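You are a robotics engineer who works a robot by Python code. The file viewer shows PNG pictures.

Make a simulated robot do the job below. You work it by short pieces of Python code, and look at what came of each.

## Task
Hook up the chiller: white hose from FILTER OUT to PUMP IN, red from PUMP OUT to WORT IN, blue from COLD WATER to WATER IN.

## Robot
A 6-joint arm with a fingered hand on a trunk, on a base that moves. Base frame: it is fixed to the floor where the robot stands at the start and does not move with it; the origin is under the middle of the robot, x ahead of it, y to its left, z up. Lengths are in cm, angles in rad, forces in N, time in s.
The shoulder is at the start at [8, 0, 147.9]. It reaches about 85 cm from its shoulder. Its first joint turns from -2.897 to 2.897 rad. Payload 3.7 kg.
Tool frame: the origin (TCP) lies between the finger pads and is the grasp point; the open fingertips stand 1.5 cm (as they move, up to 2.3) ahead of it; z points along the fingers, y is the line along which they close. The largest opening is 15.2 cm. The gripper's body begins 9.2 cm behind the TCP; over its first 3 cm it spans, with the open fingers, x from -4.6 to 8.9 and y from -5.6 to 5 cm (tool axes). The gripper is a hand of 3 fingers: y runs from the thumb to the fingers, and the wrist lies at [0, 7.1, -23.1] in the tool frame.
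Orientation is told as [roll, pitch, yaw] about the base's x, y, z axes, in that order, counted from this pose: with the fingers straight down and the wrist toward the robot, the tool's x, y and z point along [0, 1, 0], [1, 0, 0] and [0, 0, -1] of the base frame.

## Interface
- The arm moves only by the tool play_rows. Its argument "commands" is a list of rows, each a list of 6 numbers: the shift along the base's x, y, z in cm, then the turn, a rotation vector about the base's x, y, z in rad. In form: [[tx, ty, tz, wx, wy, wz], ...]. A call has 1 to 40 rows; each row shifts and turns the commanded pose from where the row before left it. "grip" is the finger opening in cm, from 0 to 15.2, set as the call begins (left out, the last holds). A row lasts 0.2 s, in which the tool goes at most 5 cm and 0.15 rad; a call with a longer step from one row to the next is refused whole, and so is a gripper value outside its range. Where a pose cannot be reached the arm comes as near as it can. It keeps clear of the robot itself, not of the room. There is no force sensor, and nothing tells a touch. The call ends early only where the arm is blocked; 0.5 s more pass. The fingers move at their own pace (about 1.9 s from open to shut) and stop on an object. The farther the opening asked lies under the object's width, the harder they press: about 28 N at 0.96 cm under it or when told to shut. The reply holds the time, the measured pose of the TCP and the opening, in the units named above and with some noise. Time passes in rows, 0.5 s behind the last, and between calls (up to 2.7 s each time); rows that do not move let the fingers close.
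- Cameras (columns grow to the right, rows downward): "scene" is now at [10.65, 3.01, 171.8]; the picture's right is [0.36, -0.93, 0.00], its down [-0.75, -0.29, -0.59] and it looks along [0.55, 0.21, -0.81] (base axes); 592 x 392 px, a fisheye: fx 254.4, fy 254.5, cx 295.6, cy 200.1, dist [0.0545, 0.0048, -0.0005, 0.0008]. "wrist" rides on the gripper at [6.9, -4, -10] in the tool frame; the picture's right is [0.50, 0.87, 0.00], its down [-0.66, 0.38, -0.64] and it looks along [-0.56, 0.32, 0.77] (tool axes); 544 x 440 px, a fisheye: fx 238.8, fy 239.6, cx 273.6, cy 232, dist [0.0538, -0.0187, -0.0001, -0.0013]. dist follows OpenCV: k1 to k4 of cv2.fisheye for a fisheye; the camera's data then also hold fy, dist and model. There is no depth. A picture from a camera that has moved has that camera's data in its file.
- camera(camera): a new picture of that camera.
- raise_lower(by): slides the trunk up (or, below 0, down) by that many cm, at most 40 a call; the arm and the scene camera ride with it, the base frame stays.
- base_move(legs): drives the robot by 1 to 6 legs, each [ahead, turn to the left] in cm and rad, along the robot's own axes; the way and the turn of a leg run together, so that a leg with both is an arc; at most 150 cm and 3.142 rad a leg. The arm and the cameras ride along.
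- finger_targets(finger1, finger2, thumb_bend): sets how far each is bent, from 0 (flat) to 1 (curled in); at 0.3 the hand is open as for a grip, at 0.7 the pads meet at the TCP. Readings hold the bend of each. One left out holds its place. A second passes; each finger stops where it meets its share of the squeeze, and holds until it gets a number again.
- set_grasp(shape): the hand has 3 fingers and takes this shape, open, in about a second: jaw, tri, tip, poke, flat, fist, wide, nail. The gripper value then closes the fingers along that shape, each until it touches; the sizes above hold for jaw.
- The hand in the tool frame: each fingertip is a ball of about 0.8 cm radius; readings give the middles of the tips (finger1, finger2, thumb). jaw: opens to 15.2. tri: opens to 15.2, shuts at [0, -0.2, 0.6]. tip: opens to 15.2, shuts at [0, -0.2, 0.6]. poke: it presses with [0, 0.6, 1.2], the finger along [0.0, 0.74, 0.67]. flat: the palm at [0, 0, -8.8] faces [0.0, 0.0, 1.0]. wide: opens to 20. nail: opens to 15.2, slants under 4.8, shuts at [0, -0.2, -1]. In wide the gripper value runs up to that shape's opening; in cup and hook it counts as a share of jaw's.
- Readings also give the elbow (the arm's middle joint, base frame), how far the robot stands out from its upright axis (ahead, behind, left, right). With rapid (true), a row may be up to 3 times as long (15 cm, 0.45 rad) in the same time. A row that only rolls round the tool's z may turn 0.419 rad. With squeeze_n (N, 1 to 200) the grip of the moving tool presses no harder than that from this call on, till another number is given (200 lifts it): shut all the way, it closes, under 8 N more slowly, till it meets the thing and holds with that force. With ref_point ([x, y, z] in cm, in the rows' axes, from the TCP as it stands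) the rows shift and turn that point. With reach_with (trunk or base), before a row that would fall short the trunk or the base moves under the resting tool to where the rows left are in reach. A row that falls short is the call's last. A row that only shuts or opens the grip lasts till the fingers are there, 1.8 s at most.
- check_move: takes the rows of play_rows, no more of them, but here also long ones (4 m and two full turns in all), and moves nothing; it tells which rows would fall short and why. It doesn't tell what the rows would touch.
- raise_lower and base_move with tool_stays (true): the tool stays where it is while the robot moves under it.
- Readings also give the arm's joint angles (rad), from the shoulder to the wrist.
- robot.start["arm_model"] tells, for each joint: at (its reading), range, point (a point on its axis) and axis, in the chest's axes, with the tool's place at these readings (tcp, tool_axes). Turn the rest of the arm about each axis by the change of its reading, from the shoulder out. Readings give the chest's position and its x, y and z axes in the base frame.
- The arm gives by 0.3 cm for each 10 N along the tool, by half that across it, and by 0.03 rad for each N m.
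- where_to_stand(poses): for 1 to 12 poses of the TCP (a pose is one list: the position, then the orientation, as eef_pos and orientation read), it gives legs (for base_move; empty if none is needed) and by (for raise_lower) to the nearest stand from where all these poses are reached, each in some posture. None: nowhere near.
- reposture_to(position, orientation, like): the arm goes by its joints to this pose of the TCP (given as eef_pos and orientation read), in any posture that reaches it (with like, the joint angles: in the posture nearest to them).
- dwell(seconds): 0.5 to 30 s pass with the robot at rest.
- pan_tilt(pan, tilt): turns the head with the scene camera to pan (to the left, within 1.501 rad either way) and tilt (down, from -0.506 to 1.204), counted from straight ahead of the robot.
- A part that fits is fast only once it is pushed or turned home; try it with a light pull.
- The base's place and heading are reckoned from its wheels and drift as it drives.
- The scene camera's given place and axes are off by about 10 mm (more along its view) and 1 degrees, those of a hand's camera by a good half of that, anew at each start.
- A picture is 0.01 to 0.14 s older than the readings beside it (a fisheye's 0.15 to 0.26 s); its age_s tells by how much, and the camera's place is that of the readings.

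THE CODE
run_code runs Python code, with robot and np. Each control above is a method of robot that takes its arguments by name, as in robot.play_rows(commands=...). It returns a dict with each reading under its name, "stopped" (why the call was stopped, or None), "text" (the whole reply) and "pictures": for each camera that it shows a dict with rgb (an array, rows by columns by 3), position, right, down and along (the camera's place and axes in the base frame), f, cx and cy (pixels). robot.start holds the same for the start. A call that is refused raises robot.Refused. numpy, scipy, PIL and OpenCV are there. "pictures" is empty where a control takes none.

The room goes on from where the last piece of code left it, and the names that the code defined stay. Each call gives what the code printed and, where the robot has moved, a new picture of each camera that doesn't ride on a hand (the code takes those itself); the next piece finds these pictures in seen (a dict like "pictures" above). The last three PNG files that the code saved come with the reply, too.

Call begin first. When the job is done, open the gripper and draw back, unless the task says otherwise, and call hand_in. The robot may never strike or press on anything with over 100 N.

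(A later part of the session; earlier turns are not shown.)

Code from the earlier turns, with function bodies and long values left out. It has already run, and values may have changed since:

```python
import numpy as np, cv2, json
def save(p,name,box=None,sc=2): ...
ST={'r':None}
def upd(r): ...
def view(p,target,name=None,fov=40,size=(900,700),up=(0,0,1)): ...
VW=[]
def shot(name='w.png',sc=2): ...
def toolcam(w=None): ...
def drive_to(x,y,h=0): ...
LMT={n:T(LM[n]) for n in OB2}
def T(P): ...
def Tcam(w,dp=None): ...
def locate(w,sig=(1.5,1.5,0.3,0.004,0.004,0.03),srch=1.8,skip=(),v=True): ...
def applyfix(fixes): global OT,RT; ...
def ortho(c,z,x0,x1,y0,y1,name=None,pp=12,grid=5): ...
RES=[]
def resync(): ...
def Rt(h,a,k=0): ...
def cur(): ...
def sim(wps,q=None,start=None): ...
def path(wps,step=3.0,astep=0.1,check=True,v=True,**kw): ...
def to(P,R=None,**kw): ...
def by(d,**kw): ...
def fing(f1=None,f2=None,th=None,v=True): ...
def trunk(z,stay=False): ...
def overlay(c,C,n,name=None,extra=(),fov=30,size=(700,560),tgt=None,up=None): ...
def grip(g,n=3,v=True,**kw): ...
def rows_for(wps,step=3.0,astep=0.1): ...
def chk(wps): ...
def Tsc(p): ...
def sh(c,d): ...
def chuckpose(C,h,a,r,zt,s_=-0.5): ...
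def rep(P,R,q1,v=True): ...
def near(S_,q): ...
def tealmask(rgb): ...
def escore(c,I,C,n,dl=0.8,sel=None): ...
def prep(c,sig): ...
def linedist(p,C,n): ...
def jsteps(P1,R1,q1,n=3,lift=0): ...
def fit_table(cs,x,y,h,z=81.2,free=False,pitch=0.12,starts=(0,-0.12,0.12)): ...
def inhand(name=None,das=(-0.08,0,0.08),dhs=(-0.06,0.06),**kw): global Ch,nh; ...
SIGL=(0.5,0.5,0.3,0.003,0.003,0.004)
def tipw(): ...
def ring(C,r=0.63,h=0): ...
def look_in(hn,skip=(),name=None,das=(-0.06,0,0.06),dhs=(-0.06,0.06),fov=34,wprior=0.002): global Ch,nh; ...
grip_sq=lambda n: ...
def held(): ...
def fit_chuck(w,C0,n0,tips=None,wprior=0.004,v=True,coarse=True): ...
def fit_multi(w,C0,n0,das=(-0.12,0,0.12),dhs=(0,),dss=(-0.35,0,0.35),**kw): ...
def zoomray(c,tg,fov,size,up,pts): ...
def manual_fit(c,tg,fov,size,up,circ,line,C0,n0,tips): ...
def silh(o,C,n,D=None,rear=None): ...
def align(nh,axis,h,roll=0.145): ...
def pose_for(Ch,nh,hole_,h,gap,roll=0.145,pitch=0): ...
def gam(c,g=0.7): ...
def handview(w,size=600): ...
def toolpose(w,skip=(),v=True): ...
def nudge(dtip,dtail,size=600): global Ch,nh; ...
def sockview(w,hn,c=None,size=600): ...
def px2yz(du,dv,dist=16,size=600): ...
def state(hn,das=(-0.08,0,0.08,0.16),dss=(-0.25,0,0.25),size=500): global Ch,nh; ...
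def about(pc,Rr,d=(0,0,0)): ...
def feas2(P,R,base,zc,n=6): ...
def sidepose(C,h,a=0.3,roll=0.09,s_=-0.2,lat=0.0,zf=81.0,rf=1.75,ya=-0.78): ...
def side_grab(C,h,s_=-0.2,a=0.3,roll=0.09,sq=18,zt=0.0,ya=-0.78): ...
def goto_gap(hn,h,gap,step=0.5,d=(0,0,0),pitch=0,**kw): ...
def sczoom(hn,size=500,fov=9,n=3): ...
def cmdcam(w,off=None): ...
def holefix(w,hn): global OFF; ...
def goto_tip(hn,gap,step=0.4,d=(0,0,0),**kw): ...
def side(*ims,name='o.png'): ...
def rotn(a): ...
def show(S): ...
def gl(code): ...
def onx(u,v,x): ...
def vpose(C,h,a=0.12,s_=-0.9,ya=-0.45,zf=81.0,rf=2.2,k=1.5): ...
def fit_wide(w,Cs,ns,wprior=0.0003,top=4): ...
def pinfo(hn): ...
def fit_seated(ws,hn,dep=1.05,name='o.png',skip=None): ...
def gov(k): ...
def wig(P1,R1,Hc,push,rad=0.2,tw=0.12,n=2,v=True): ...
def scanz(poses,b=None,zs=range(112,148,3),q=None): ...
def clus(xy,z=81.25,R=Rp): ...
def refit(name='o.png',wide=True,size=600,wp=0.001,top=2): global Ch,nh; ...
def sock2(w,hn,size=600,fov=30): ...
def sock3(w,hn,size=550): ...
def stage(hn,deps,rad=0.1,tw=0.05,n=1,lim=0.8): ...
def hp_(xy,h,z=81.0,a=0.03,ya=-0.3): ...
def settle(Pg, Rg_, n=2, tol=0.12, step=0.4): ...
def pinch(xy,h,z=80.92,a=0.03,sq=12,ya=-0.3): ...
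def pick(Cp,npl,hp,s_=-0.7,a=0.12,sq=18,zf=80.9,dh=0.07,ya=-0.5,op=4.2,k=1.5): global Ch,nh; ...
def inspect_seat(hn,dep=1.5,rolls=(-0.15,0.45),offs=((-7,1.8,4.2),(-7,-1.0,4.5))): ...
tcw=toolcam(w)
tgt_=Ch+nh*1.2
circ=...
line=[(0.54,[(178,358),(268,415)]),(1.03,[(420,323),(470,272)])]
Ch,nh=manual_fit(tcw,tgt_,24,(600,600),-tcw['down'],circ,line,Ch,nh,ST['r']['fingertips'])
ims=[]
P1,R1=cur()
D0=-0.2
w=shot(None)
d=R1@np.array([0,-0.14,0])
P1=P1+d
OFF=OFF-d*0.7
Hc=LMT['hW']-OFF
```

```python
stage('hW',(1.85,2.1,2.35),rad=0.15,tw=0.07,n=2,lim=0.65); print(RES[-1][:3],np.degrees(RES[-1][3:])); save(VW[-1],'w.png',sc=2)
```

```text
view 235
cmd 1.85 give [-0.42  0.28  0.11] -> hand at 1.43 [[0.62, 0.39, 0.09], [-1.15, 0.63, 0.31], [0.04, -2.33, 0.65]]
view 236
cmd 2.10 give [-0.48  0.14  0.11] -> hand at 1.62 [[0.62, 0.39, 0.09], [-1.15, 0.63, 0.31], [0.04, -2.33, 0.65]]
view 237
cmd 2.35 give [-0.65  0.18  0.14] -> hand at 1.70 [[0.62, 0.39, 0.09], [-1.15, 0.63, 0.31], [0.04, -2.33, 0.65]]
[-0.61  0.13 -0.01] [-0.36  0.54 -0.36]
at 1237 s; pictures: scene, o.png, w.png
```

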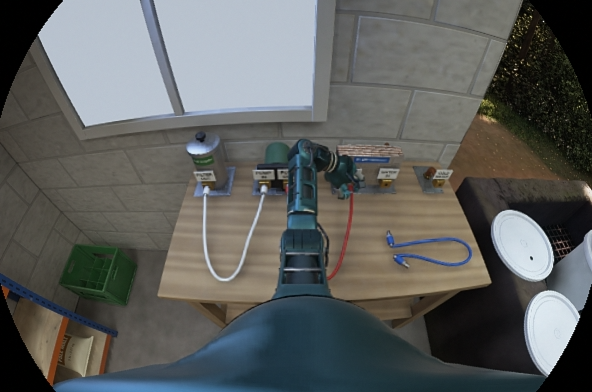

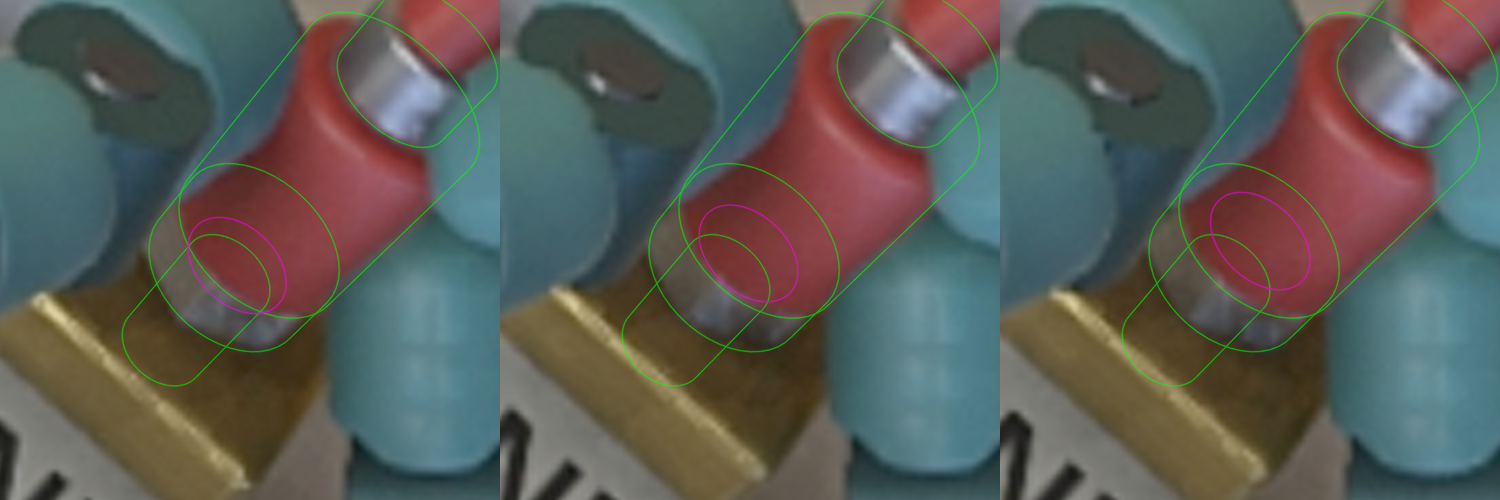

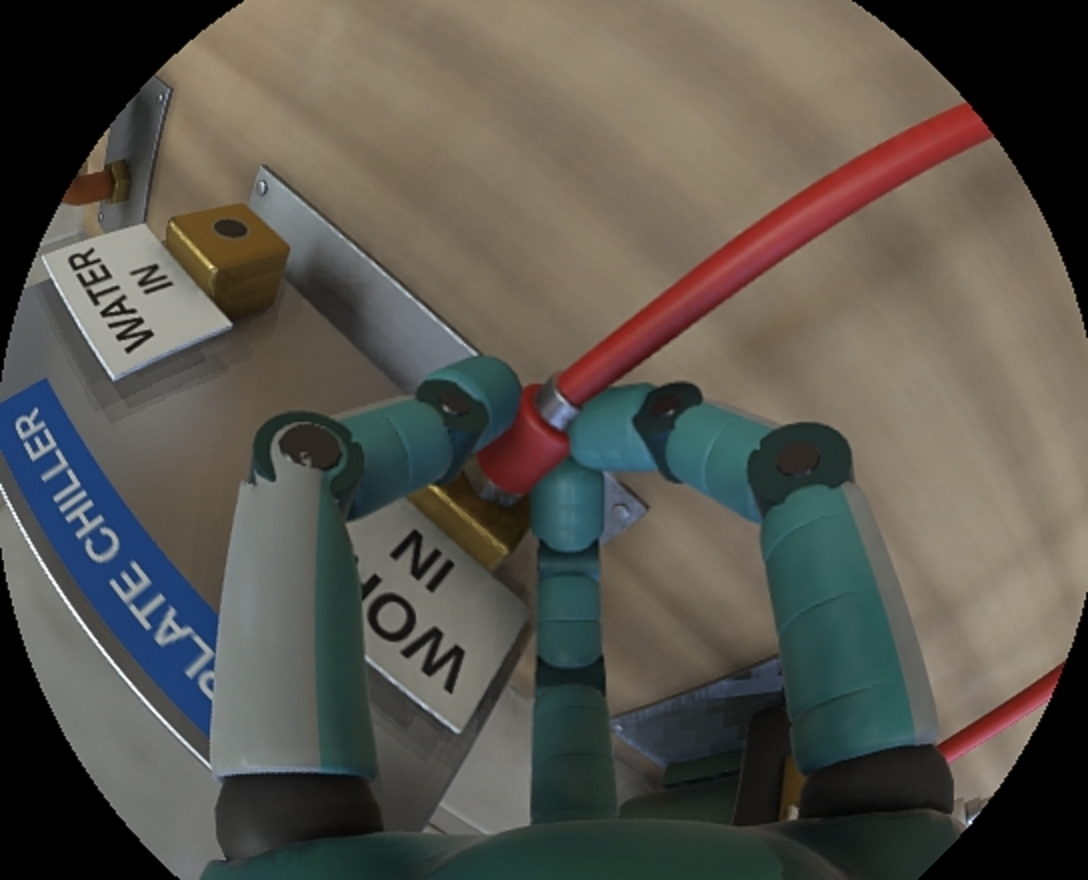

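```python
stage('hW',(1.65,1.4,1.25),rad=0.12,tw=0.06,n=2)
```

```text
view 238
cmd 1.65 give [-0.02  0.21  0.12] -> hand at 1.63 [[0.62, 0.39, 0.09], [-1.08, 0.65, 0.16], [0.04, -2.33, 0.65]]
view 239
cmd 1.40 give [0.16 0.15 0.08] -> hand at 1.56 [[0.62, 0.39, 0.09], [-1.08, 0.65, 0.16], [0.04, -2.33, 0.65]]
view 240
cmd 1.25 give [0.24 0.18 0.17] -> hand at 1.49 [[0.62, 0.39, 0.09], [-1.06, 0.57, 0.3], [0.04, -2.33, 0.65]]
at 1252 s; pictures: scene, o.png
```

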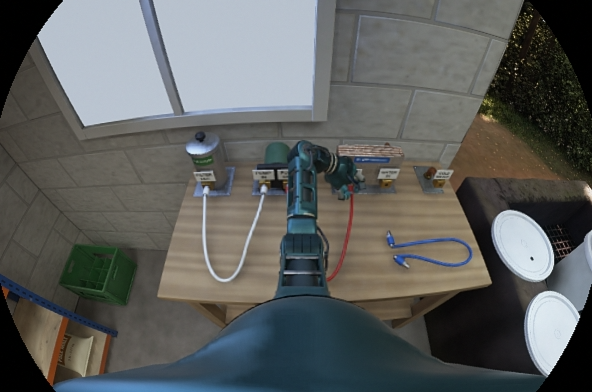

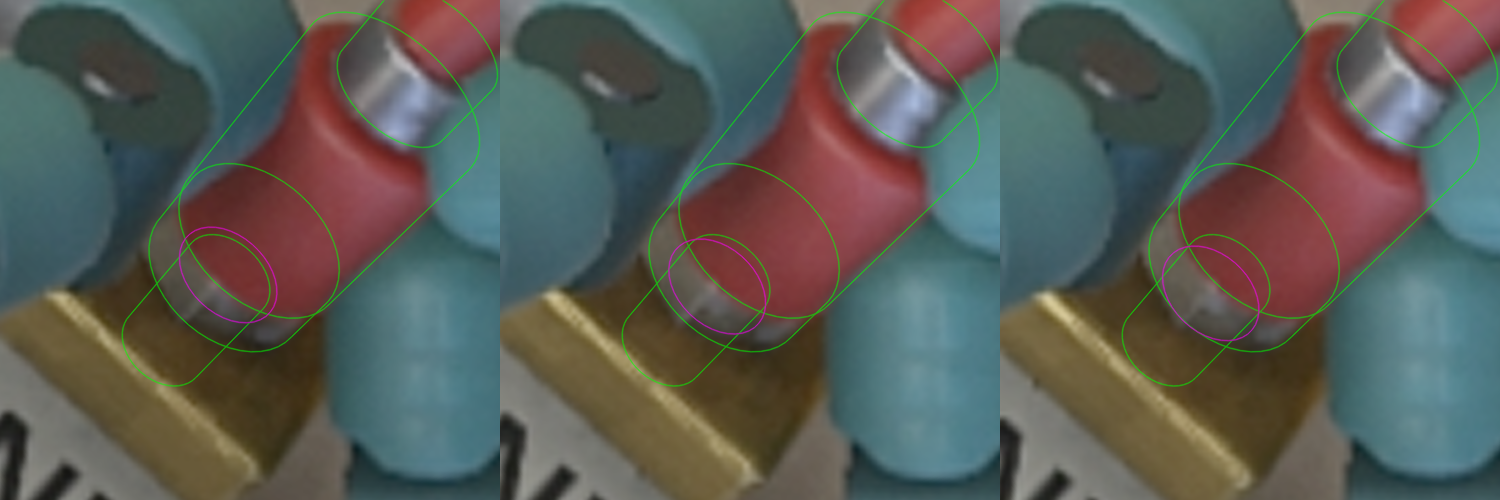

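```python
stage('hW',(2.1,),rad=0.12,tw=0.06,n=1)
to(P1+[1.62-D0,0,0],R1,step=0.2,v=False)
def release():
    fing(None,None,0.55,v=False); p,R=cur(); to(p+R@np.array([0,0.5,0])+[-0.7,0,0],step=0.3,v=False)
    grip(3.6,4,v=False); by([-0.9,0,0],step=0.4,v=False); grip(4.4,2,v=False)
    p,R=cur(); to(p-R[:,2]*3.5+[-0.8,0,0],step=0.7)
release()
DONE=['hF','hPI','hPO','hW']
trunk(130,stay=True)
inspect_seat('hW',rolls=(-0.6,0.3),offs=((-6.5,2.8,4.0),(-7,-0.5,4.5)))
```

```text
view 241
cmd 2.10 give [-0.41  0.13  0.12] -> hand at 1.69 [[0.62, 0.39, 0.09], [-1.06, 0.57, 0.3], [0.04, -2.33, 0.65]]
at [80.4  -9.1  88.91] e [0.03 0.03 0.04] ea [-0.14  0.08 -0.1 ] q [-0.024, 0.67, 0.0, 1.374, -1.086, -1.655, -1.983] stop None
chest [18.39, 9.97, 129.77] None [80.45 -9.02 88.87]
view 242
view 243
locate n 8 rms 0.14 shift [ 0.12 -0.2  -0.14] deg [-0.02 -0.01 -0.06]
locate n 5 rms 0.38 shift [ 0.08 -0.15 -0.06] deg [0.13 0.03 0.14]
hW depth 1.58 yaw -1.3 pitch 0.6 off 0.01 0.02
at 1272 s; pictures: scene, o.png
```

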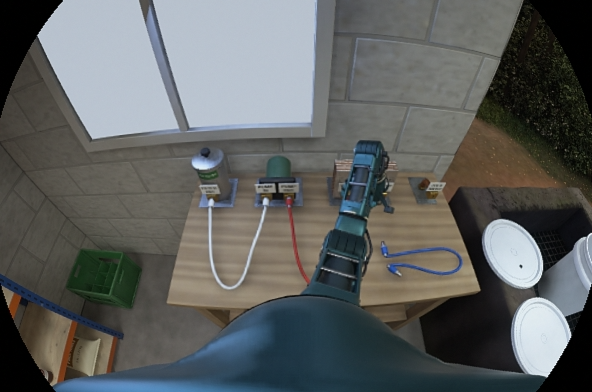

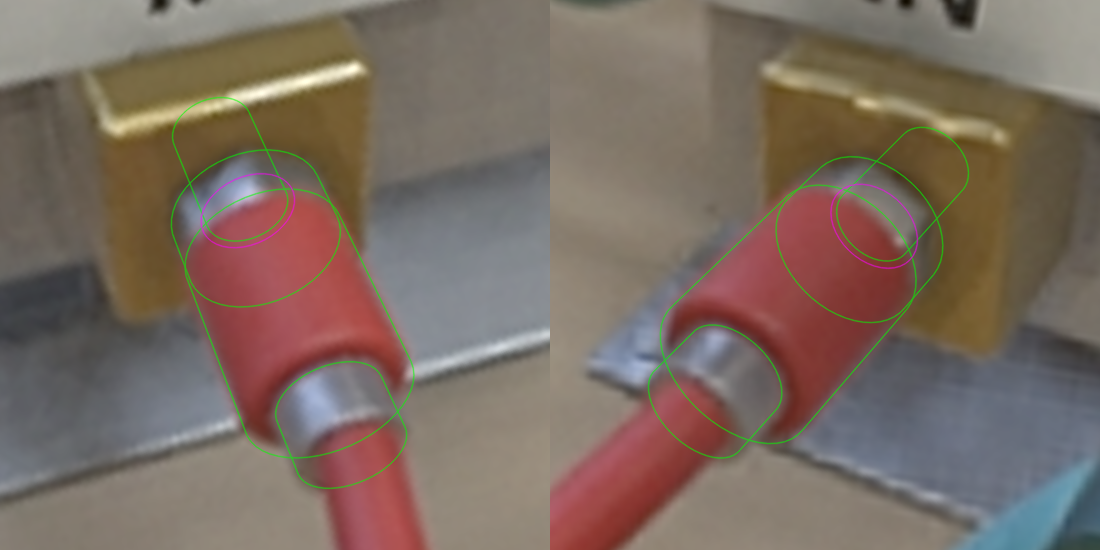

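```python
def regrasp(hn,dep=1.55,roll=-0.05,h=0.02,sq=18,C_=(-0.8,-1.15,0.62),n_=(-0.96,-0.08,0.25),off=None):
    global Ch,nh,OFF,P1,R1,Hc,D0
    Ch=np.array(C_,float); nh=np.array(n_,float); nh/=np.linalg.norm(nh)
    Pn,Rn=pose_for(Ch,nh,LMT[hn],h,-dep,roll=roll,pitch=0.02)
    to(Pn-Rn[:,2]*4.5+[-1.0,0,0]+Rn[:,1]*0.45,Rn,step=1.5); grip(5.6,3,v=False,squeeze_n=8); fing(0.69,0.69)
    w=shot(None); c_,f_=locate(w,sig=SIGL,srch=0.8,skip=DONE); tc=toolcam(w)
    OFF=c_['position']-cur()[1]@tc['position']-cur()[0]; print('OFF',OFF)
    to(Pn-OFF+Rn[:,1]*0.45,Rn,step=0.6); w=shot(None); im=sock3(w,hn)
    P1,R1=Pn-OFF,Rn; Hc=LMT[hn]-OFF; D0=dep; return im
path([(np.array([76,-3,93.]),Rt(0.0,0.25,1.5))]); trunk(127,stay=True)
im1=regrasp('hPO'); side(im1)
```

```text
at [75.93 -3.03 93.02] e [-0.07 -0.03  0.02] ea [-0.23 -0.    0.09] q [0.023, 0.506, 0.0, 1.749, -0.731, -1.878, -1.883] stop None
chest [18.28, 9.87, 127.24] None [75.94 -3.12 93.14]
at [80.6  10.24 90.07] e [ 0.08 -0.    0.02] ea [-0.13  0.25 -0.18] q [-0.276, 0.627, 0.0, 1.48, -0.827, -1.859, -1.663] stop None
bend [0.58, 0.58, 0.55] tips [[2.43, 1.44, 0.94], [-2.51, 1.52, 0.87], [0.02, -3.62, 0.58]]
view 244
locate n 4 rms 1.35 shift [ 0.05 -0.07 -0.11] deg [ 0.05 -0.03 -0.08]
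OFF [ 0.05 -0.04  0.02]
at [82.81 10.08 85.9 ] e [ 0.12 -0.09  0.19] ea [ 0.01  0.04 -0.23] q [-0.264, 0.648, 0.0, 1.269, -0.792, -1.719, -1.531] stop None
view 245
at 1282 s; pictures: scene, o.png
```

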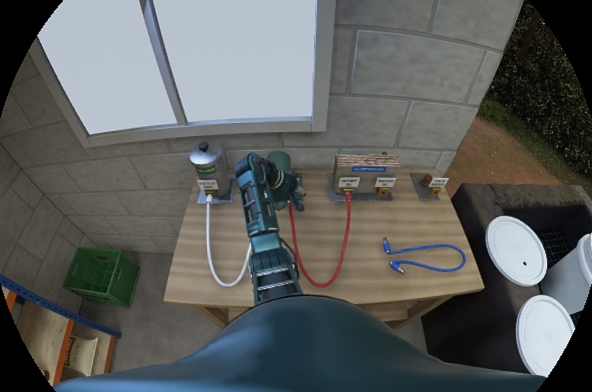

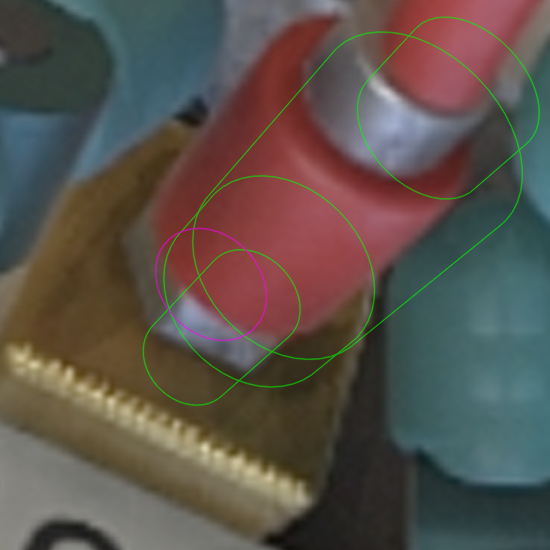

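```python
print(ST['r']['fingertips'])
to(P1+R1[:,1]*0.03,R1,step=0.2,v=False); grip(0,8,squeeze_n=20); by([0,0,0])
stage('hPO',(1.55,1.3,1.15),rad=0.12,tw=0.06,n=2)
```

```text
[[0.89, 0.48, 0.6], [-0.88, 0.48, 0.56], [-0.05, -3.64, 0.57]]
bend [0.71, 0.7, 0.6] tips [[0.48, 0.26, 0.64], [-0.7, 0.41, 0.5], [0.01, -2.74, 0.6]] 2.01
at [82.71  9.71 85.73] e [-0.03 -0.05  0.  ] ea [-0.12  0.14 -0.  ] q [-0.255, 0.642, 0.0, 1.276, -0.789, -1.712, -1.538] stop None
view 246
cmd 1.55 give [-0.12  0.09  0.08] -> hand at 1.43 [[0.48, 0.26, 0.64], [-0.7, 0.41, 0.5], [0.01, -2.74, 0.6]]
view 247
cmd 1.30 give [0.06 0.08 0.02] -> hand at 1.36 [[0.42, 0.3, 0.64], [-0.7, 0.41, 0.5], [-0.04, -2.71, 0.46]]
view 248
cmd 1.15 give [0.16 0.16 0.06] -> hand at 1.31 [[0.4, 0.25, 0.6], [-0.7, 0.41, 0.5], [-0.04, -2.71, 0.46]]
at 1301 s; pictures: scene, o.png
```

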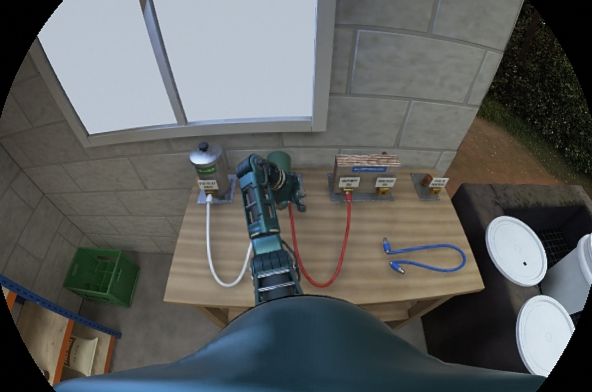

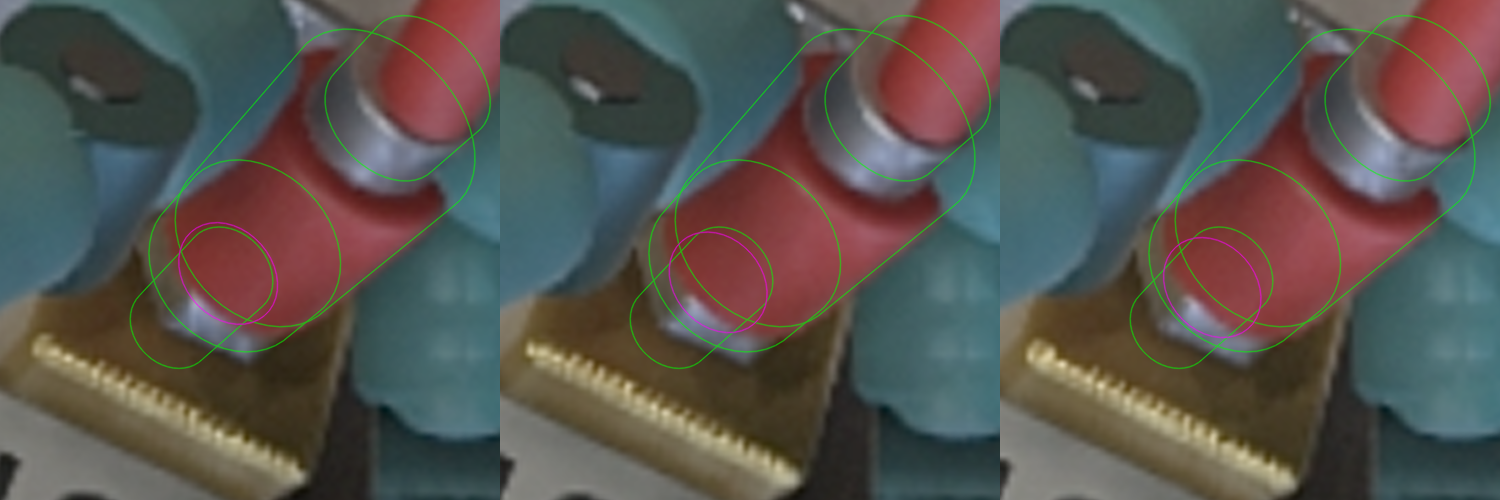

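```python
stage('hPO',(1.95,),rad=0.12,tw=0.06,n=1)
to(P1+[1.45-D0,0,0],R1,step=0.2,v=False); release()
by([-2,0,2],step=1.5,v=False); trunk(140)
wps=[(np.array([70,-6,104.]),Rt(0.0,0.3,1.5))]; print(sim(wps)); path(wps)
drive_to(20.0,-30,0); resync(); print(T(ST['p']))
grip(9,4,v=False)
w=shot('w.png',2); c_,f_=locate(w,skip=DONE)
```

```text
view 249
cmd 1.95 give [-0.51  0.08 -0.  ] -> hand at 1.44 [[0.53, 0.31, 0.59], [-0.7, 0.41, 0.5], [-0.04, -2.71, 0.46]]
at [79.22 10.27 89.2 ] e [-0.02 -0.04  0.13] ea [-0.34  0.06 -0.  ] q [-0.286, 0.576, 0.0, 1.534, -0.834, -1.862, -1.662] stop None
chest [18.38, 9.87, 140.07] None [ 77.41  10.21 103.77]
(array([ 0.11,  0.35,  0.  ,  2.05, -0.7 , -1.91, -1.99]), {'maxstep': 0.07, 'err': 0.0, 'margin': 0.06})
at [ 69.97  -6.13 103.96] e [-0.03 -0.13 -0.04] ea [-0.17  0.17  0.03] q [0.117, 0.351, 0.0, 2.044, -0.7, -1.906, -2.002] stop None
None [ 19.06 -31.26  -0.01] [55.2, 26.8, 30.4, 30.4]
[ 68.94 -43.06 104.21]
view 250
locate n 4 rms 0.11 shift [-0.02 -0.03  0.07] deg [-0.17  0.02 -0.05]
at 1330 s; pictures: scene, o.png, w.png
```

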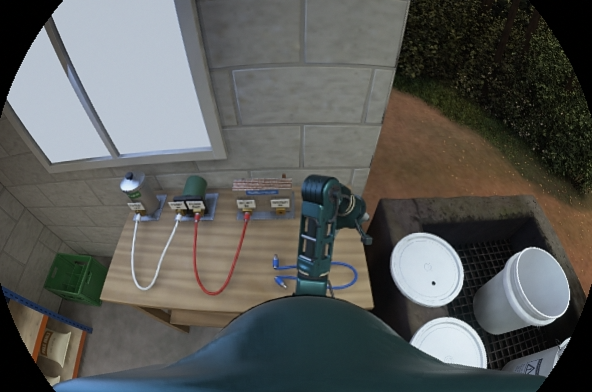

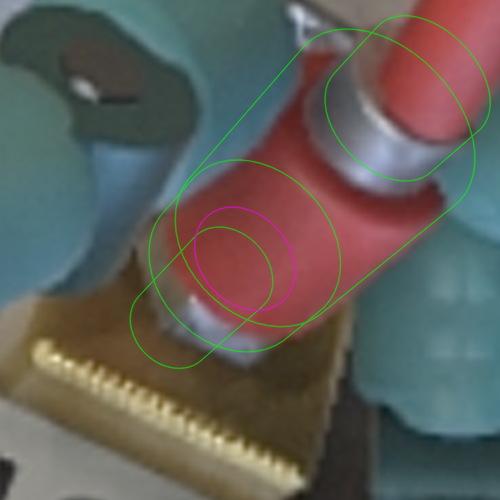

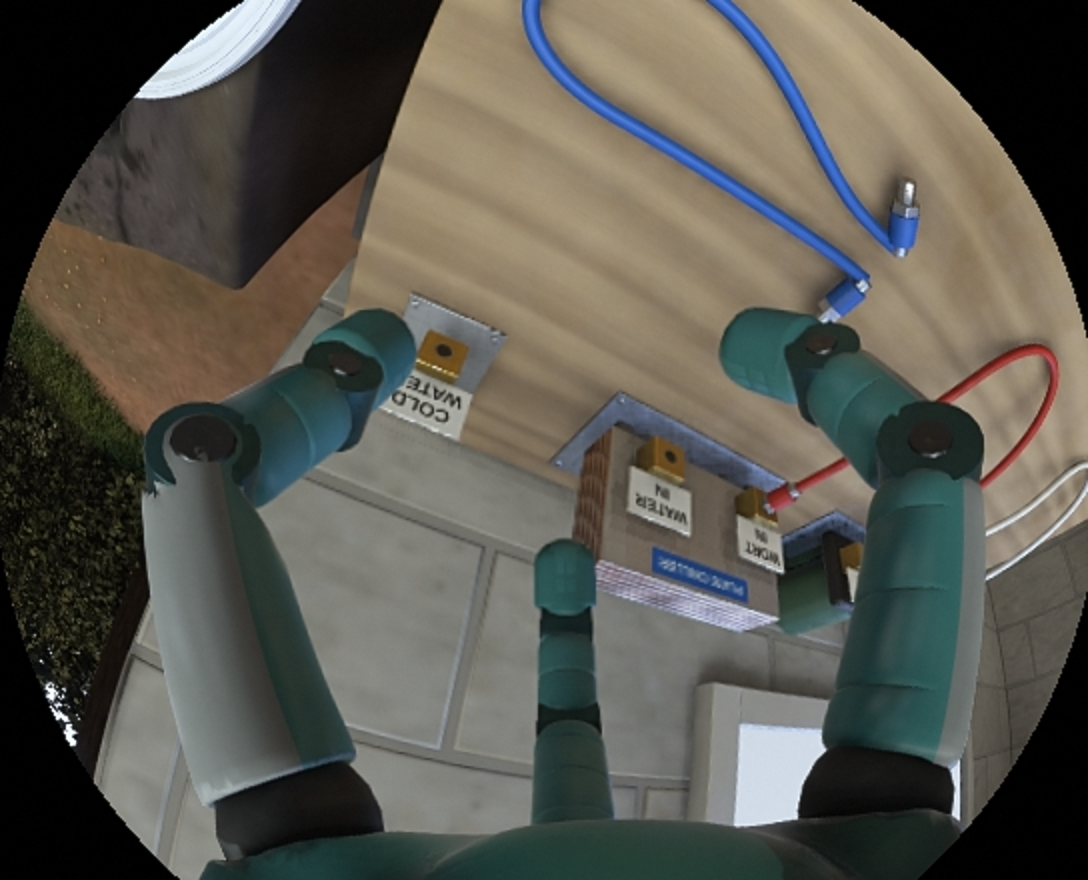

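```python
wps=[(np.array([70,-37,93.]),Rt(-0.2,0.35,1.5))]; print(sim(wps)); path(wps)
w=shot(None); c_,f_=locate(w,skip=DONE); applyfix([f_]); resync()
wps=[(np.array([60,-42,99.]),Rt(0.3,0.2,1.5))]; print(sim(wps)); path(wps)
w=shot('w.png',1.5); c_,f_=locate(w,sig=SIGL,srch=0.8,skip=DONE)
ortho(c_,80.8,47,88,-58,-14,'o.png',pp=20,grid=2)
```

```text
(array([-0.09,  0.23,  0.  ,  1.75, -0.78, -1.78, -1.42]), {'maxstep': 0.1, 'err': 0.0, 'margin': 0.12})
at [ 70.16 -36.99  93.05] e [0.16 0.01 0.05] ea [-0.08 -0.1   0.26] q [-0.091, 0.227, 0.0, 1.747, -0.782, -1.775, -1.422] stop None
view 251
locate n 9 rms 0.10 shift [-0.07  0.1   0.06] deg [-0.2  -0.   -0.21]
frame 0.2462438640074774 [ 0.13 -0.78 -0.13]
(array([ 0.19,  0.06,  0.  ,  2.27, -0.52, -1.76, -2.26]), {'maxstep': 0.11, 'err': 0.0, 'margin': 0.24})
at [ 59.81 -41.94  98.75] e [-0.19  0.06 -0.25] ea [-0.11  0.15 -0.12] q [0.187, 0.052, 0.0, 2.264, -0.518, -1.754, -2.255] stop None
view 252
locate: too few []
at 1334 s; pictures: scene, w.png, o.png
```

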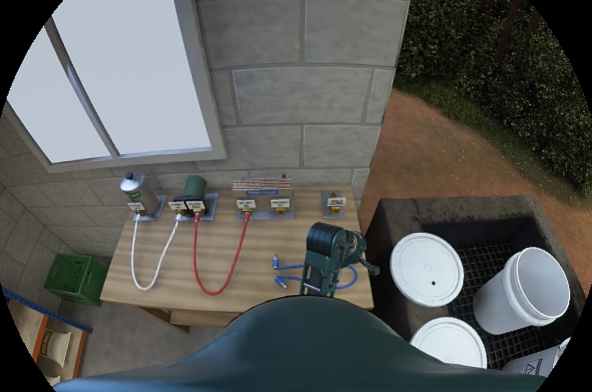

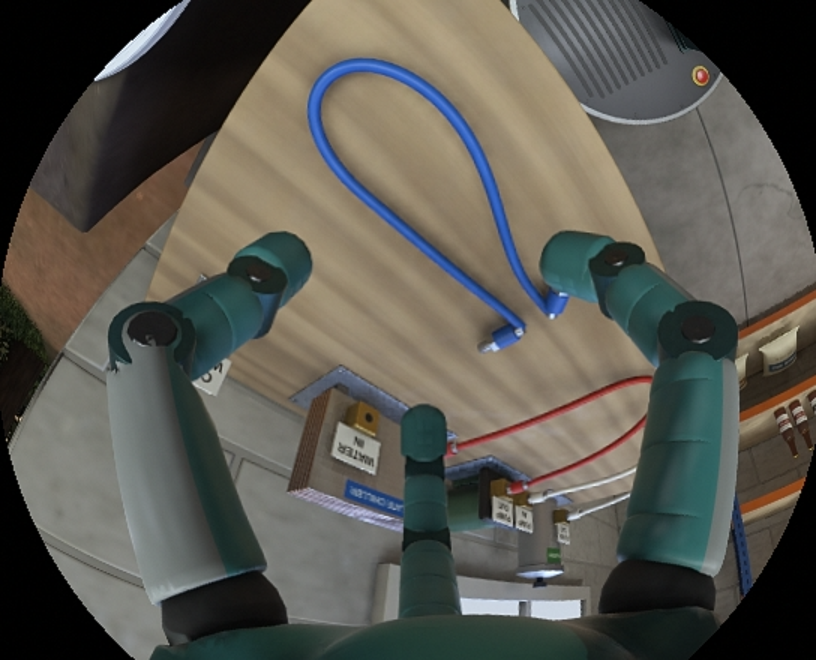

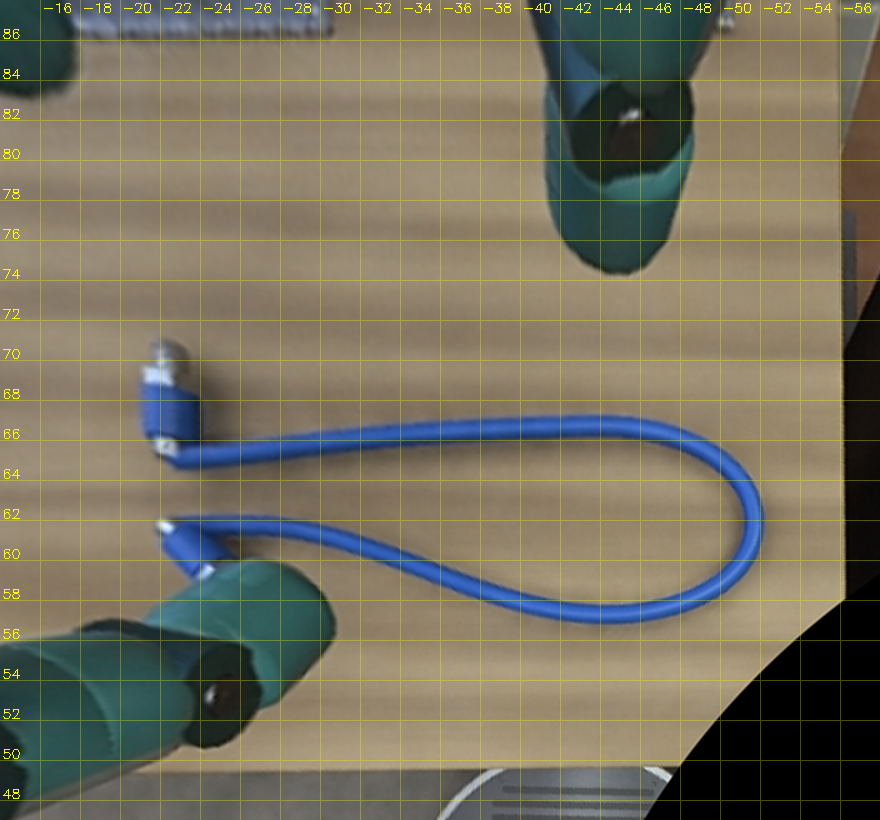

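```python
hp=0.0
Pg,Rgr=sidepose([67.3,-22.6],hp,a=0.13,roll=0.05,s_=0,lat=0.45,zf=85)
Pl,Rl=sidepose([67.3,-22.6],hp,a=0.13,roll=0.05,s_=0,lat=0.45,zf=80.8)
print(sim([(Pg,Rgr)]),sim([(Pg,Rgr),(Pl,Rl)]))
grip(5.6,3,v=False,squeeze_n=12); to(Pg+[0,0,3],Rgr,v=False); settle(Pg,Rgr,step=1.0); fing(0.675,0.675); upd(robot.dwell(seconds=1.0)); print(ST['r']['fingertips'])
w=shot('w.png',2); cT=Tcam(w)
Cp,npl,hp=fit_table([cT],67.3,-22.6,hp,pitch=0.0)
overlay(gam(cT),Cp,npl,'o.png',fov=30,size=(500,500))
```

```text
(array([-0.42,  0.31,  0.  ,  1.4 , -0.66, -1.82, -1.26]), {'maxstep': 0.11, 'err': 0.0, 'margin': 0.17}) (array([-0.42,  0.32,  0.  ,  1.23, -0.64, -1.69, -1.16]), {'maxstep': 0.11, 'err': 0.0, 'margin': 0.17})
settled e [ 0.05 -0.06 -0.12]
bend [0.63, 0.62, 0.55] tips [[1.79, 1.13, 0.8], [-1.85, 1.06, 0.75], [0.03, -3.69, 0.6]]
[[1.26, 0.71, 0.71], [-1.22, 0.65, 0.64], [0.03, -3.69, 0.6]]
view 253
plug [ 66.96 -23.1   81.2 ] h 0.2 pitch 0.0 score 0.444
at 1344 s; pictures: scene, w.png, o.png
```

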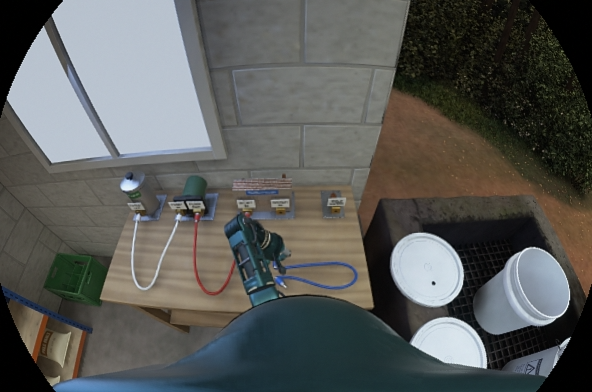

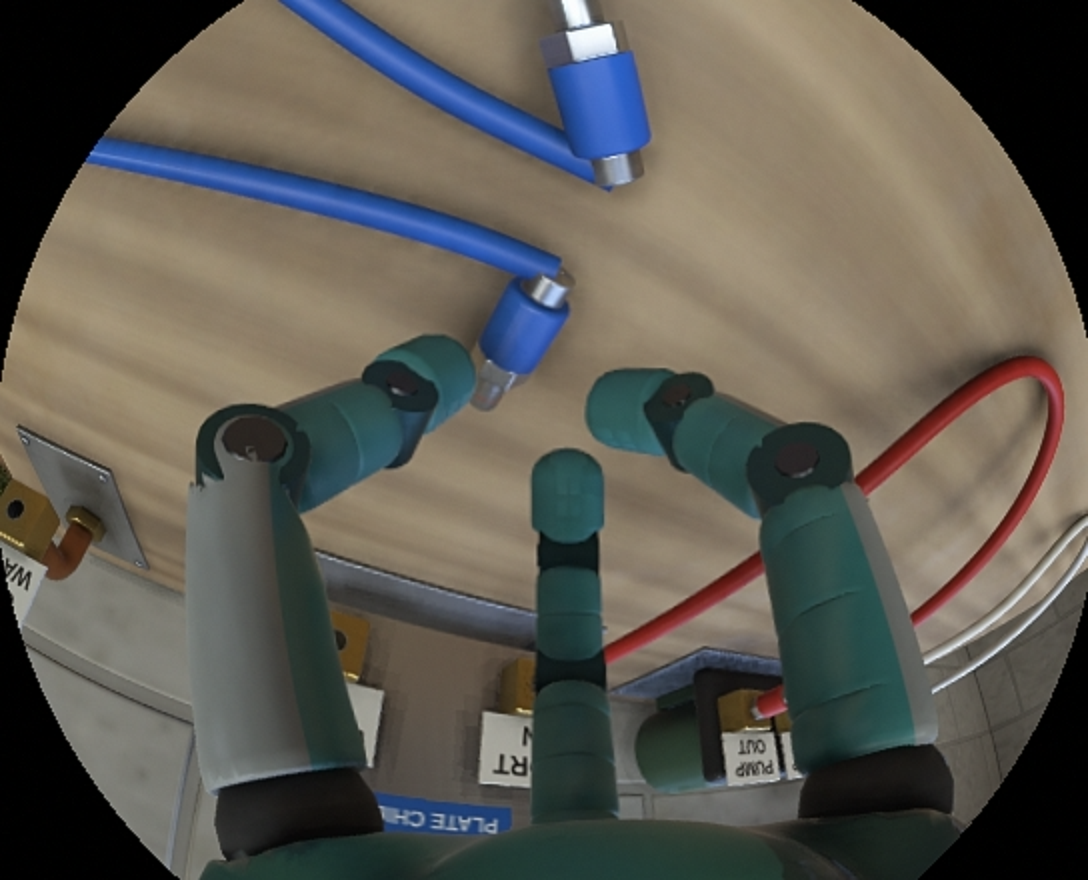

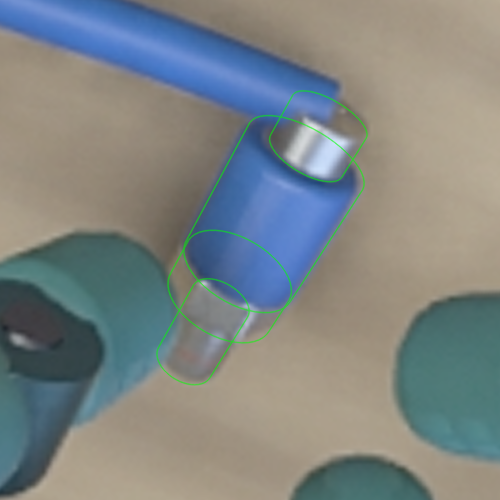

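```python
import inspect
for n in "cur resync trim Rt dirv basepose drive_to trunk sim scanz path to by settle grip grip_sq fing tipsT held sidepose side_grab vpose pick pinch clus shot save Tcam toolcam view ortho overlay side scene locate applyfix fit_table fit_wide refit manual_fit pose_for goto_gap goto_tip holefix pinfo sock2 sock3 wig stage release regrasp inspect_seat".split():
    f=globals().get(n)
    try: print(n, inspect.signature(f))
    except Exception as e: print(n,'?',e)
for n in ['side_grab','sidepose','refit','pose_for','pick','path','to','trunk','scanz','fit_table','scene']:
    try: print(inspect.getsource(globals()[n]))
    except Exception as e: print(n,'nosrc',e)
print(Cp,npl,hp)
print(cur())
```

```text
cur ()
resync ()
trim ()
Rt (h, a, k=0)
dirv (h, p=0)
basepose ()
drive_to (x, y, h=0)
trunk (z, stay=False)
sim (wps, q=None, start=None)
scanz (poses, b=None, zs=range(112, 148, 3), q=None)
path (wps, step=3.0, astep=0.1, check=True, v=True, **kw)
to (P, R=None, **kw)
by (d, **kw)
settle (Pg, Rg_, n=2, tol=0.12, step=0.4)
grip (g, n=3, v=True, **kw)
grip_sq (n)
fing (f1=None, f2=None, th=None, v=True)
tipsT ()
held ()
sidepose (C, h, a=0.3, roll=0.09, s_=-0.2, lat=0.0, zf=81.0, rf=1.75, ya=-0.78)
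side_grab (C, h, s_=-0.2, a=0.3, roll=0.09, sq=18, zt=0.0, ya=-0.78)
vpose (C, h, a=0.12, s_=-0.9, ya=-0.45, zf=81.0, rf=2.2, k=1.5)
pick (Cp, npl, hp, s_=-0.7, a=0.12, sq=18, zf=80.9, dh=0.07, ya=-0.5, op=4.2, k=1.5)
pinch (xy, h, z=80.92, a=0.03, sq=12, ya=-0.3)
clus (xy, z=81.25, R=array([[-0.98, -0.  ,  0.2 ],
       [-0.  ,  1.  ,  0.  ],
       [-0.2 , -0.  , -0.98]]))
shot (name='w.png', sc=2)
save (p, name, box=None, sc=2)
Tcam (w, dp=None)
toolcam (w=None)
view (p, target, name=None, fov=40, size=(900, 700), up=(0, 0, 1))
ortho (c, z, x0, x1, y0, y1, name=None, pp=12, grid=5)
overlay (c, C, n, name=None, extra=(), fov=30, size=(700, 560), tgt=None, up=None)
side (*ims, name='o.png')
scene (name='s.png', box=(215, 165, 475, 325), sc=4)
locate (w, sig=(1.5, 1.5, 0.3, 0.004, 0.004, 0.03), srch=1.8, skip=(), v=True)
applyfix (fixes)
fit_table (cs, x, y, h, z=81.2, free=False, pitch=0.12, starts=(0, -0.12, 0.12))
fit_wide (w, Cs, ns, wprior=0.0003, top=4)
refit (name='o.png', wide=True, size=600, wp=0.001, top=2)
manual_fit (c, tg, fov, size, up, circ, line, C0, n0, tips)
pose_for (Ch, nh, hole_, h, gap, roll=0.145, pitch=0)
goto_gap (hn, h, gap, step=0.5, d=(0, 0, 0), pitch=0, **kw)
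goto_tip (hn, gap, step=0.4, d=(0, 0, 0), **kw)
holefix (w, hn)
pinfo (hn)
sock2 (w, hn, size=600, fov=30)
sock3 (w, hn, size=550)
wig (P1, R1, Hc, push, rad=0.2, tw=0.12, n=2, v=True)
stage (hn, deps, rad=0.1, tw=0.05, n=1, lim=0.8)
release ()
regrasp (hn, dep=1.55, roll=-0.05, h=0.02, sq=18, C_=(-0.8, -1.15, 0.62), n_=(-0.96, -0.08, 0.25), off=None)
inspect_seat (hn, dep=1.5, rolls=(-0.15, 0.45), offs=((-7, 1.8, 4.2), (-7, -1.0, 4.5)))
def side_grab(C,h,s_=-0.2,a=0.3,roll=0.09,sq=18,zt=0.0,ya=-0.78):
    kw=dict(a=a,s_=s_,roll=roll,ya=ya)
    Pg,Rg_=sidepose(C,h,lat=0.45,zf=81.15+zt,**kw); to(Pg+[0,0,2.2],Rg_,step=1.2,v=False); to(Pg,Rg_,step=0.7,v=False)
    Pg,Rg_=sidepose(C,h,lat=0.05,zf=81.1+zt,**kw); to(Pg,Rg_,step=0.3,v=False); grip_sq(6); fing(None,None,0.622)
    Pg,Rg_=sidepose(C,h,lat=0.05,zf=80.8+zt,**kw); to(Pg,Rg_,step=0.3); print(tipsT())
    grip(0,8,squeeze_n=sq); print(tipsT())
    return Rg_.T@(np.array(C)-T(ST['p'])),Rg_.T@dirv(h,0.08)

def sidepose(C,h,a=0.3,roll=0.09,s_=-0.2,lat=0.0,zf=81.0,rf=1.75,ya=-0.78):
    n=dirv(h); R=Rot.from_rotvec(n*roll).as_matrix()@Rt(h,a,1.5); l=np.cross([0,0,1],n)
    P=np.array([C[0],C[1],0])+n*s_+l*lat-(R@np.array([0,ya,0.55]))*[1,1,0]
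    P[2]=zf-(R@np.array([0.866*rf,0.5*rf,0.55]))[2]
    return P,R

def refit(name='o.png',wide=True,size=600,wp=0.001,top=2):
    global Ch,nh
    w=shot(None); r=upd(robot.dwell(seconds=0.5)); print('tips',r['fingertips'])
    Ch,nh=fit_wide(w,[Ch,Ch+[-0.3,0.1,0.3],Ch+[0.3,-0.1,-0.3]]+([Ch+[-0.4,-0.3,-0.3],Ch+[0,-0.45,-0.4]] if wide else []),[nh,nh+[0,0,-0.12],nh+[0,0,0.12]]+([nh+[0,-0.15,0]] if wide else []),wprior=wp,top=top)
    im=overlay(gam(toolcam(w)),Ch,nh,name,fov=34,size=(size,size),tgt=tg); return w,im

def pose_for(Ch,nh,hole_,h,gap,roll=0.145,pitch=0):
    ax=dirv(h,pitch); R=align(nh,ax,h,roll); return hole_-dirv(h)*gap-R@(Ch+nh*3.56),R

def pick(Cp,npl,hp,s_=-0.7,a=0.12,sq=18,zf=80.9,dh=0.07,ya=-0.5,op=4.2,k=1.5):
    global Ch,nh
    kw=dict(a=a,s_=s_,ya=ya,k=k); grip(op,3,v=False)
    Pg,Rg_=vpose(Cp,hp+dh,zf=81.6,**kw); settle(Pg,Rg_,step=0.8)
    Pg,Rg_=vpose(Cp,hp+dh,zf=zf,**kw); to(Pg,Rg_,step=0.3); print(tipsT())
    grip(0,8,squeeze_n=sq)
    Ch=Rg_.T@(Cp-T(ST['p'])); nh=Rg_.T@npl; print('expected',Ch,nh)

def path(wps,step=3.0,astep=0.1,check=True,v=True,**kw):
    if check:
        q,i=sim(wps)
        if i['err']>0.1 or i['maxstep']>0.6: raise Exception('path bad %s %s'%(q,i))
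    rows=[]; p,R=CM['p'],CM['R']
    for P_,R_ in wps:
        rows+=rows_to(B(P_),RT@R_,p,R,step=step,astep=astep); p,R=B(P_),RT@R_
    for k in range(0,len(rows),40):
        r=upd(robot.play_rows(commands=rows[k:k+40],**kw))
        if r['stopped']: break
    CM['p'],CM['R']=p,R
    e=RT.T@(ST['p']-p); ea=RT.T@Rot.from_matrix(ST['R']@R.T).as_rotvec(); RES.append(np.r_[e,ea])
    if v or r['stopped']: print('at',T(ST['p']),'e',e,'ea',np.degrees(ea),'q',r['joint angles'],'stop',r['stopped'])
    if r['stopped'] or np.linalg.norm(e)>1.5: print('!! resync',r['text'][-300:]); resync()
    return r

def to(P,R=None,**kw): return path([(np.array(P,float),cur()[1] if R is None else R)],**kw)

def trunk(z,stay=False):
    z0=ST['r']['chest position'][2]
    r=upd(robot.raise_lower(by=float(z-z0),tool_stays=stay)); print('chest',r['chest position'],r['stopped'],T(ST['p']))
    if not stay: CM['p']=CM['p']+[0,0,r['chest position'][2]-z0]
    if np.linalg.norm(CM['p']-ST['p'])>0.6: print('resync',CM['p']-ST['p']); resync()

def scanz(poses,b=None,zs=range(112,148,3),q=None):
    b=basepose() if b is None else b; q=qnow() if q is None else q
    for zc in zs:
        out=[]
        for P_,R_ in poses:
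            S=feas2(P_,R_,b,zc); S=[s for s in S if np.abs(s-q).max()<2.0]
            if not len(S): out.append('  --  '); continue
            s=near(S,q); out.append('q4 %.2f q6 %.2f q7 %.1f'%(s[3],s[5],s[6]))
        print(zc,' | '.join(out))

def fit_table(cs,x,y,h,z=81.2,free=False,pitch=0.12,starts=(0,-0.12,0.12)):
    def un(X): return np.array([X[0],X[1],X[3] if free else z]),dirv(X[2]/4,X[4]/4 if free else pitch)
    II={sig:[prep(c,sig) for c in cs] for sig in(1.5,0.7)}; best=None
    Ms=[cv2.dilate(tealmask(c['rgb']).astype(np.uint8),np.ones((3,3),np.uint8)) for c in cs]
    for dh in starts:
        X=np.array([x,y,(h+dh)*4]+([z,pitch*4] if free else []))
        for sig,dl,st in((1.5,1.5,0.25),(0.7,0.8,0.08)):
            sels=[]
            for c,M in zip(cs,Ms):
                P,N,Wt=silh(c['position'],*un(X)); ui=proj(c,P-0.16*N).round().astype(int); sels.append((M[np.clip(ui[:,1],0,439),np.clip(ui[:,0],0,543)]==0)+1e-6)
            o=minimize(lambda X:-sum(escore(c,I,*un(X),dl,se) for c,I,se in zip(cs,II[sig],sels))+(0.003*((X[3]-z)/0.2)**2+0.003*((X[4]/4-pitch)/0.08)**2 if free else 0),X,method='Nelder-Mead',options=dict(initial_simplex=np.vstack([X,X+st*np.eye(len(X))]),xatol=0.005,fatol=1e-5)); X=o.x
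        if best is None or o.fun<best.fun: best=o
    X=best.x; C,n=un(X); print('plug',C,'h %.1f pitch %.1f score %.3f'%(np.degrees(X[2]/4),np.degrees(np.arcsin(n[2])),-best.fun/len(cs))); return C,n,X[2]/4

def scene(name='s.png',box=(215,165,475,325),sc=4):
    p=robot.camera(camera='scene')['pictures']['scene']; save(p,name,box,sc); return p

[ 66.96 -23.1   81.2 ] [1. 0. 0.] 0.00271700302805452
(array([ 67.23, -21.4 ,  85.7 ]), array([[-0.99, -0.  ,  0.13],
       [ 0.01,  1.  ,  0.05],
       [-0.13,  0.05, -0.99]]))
at 1344 s; pictures: none, as the robot has not moved
```

```python
p=robot.camera(camera='scene')['pictures']['scene']; save(p,'s.png',(150,100,520,360),4)
Ch,nh=side_grab(Cp,hp,s_=-0.1,a=0.13,roll=0.05,sq=18); print(Ch,nh)
by([0,0,1.5],step=0.5)
tg=np.array([-1.3,-1,0.5])
w,im=refit('o.png'); print(Ch,nh); save(w,'w.png',None,2)
```

```text
bend [0.67, 0.67, 0.58] tips [[1.12, 0.75, 0.7], [-1.22, 0.65, 0.64], [0.07, -3.3, 0.64]]
at [ 66.86 -22.29  81.9 ] e [0.08 0.01 0.4 ] ea [-0.63  0.12 -0.61] q [-0.405, 0.305, 0.0, 1.255, -0.656, -1.705, -1.176] stop None
[[ 65.75 -21.56  81.11]
 [ 68.16 -21.63  81.45]
 [ 66.88 -25.5   81.12]]
bend [0.71, 0.71, 0.59] tips [[0.66, 0.41, 0.46], [-0.5, 0.34, 0.55], [-0.05, -2.79, 0.54]] 2.35
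[[ 66.32 -22.07  81.18]
 [ 67.48 -22.15  81.24]
 [ 67.01 -25.27  81.06]]
[ 0.01 -0.62  0.47] [-1.    0.    0.05]
at [ 66.95 -22.19  82.97] e [ 0.16  0.1  -0.03] ea [ 0.11  0.11 -0.44] q [-0.4, 0.298, 0.0, 1.314, -0.649, -1.738, -1.211] stop None
view 254
tips [[0.59, 0.41, 0.48], [-0.5, 0.34, 0.55], [0.07, -2.93, 0.57]]
score 0.399 C [ 0.12 -1.24  0.46] n [-0.979, 0.022, 0.204] a_eff 11.8 tip [-3.36 -1.16  1.18] d [1.66 1.57 1.69] s [-0.42  0.66  0.04]
score 0.399 C [ 0.11 -1.24  0.47] n [-0.979, 0.02, 0.202] a_eff 11.7 tip [-3.37 -1.17  1.19] d [1.66 1.57 1.69] s [-0.43  0.65  0.03]
[ 0.12 -1.24  0.46] [-0.98  0.02  0.2 ]
at 1353 s; pictures: scene, s.png, o.png, w.png
```

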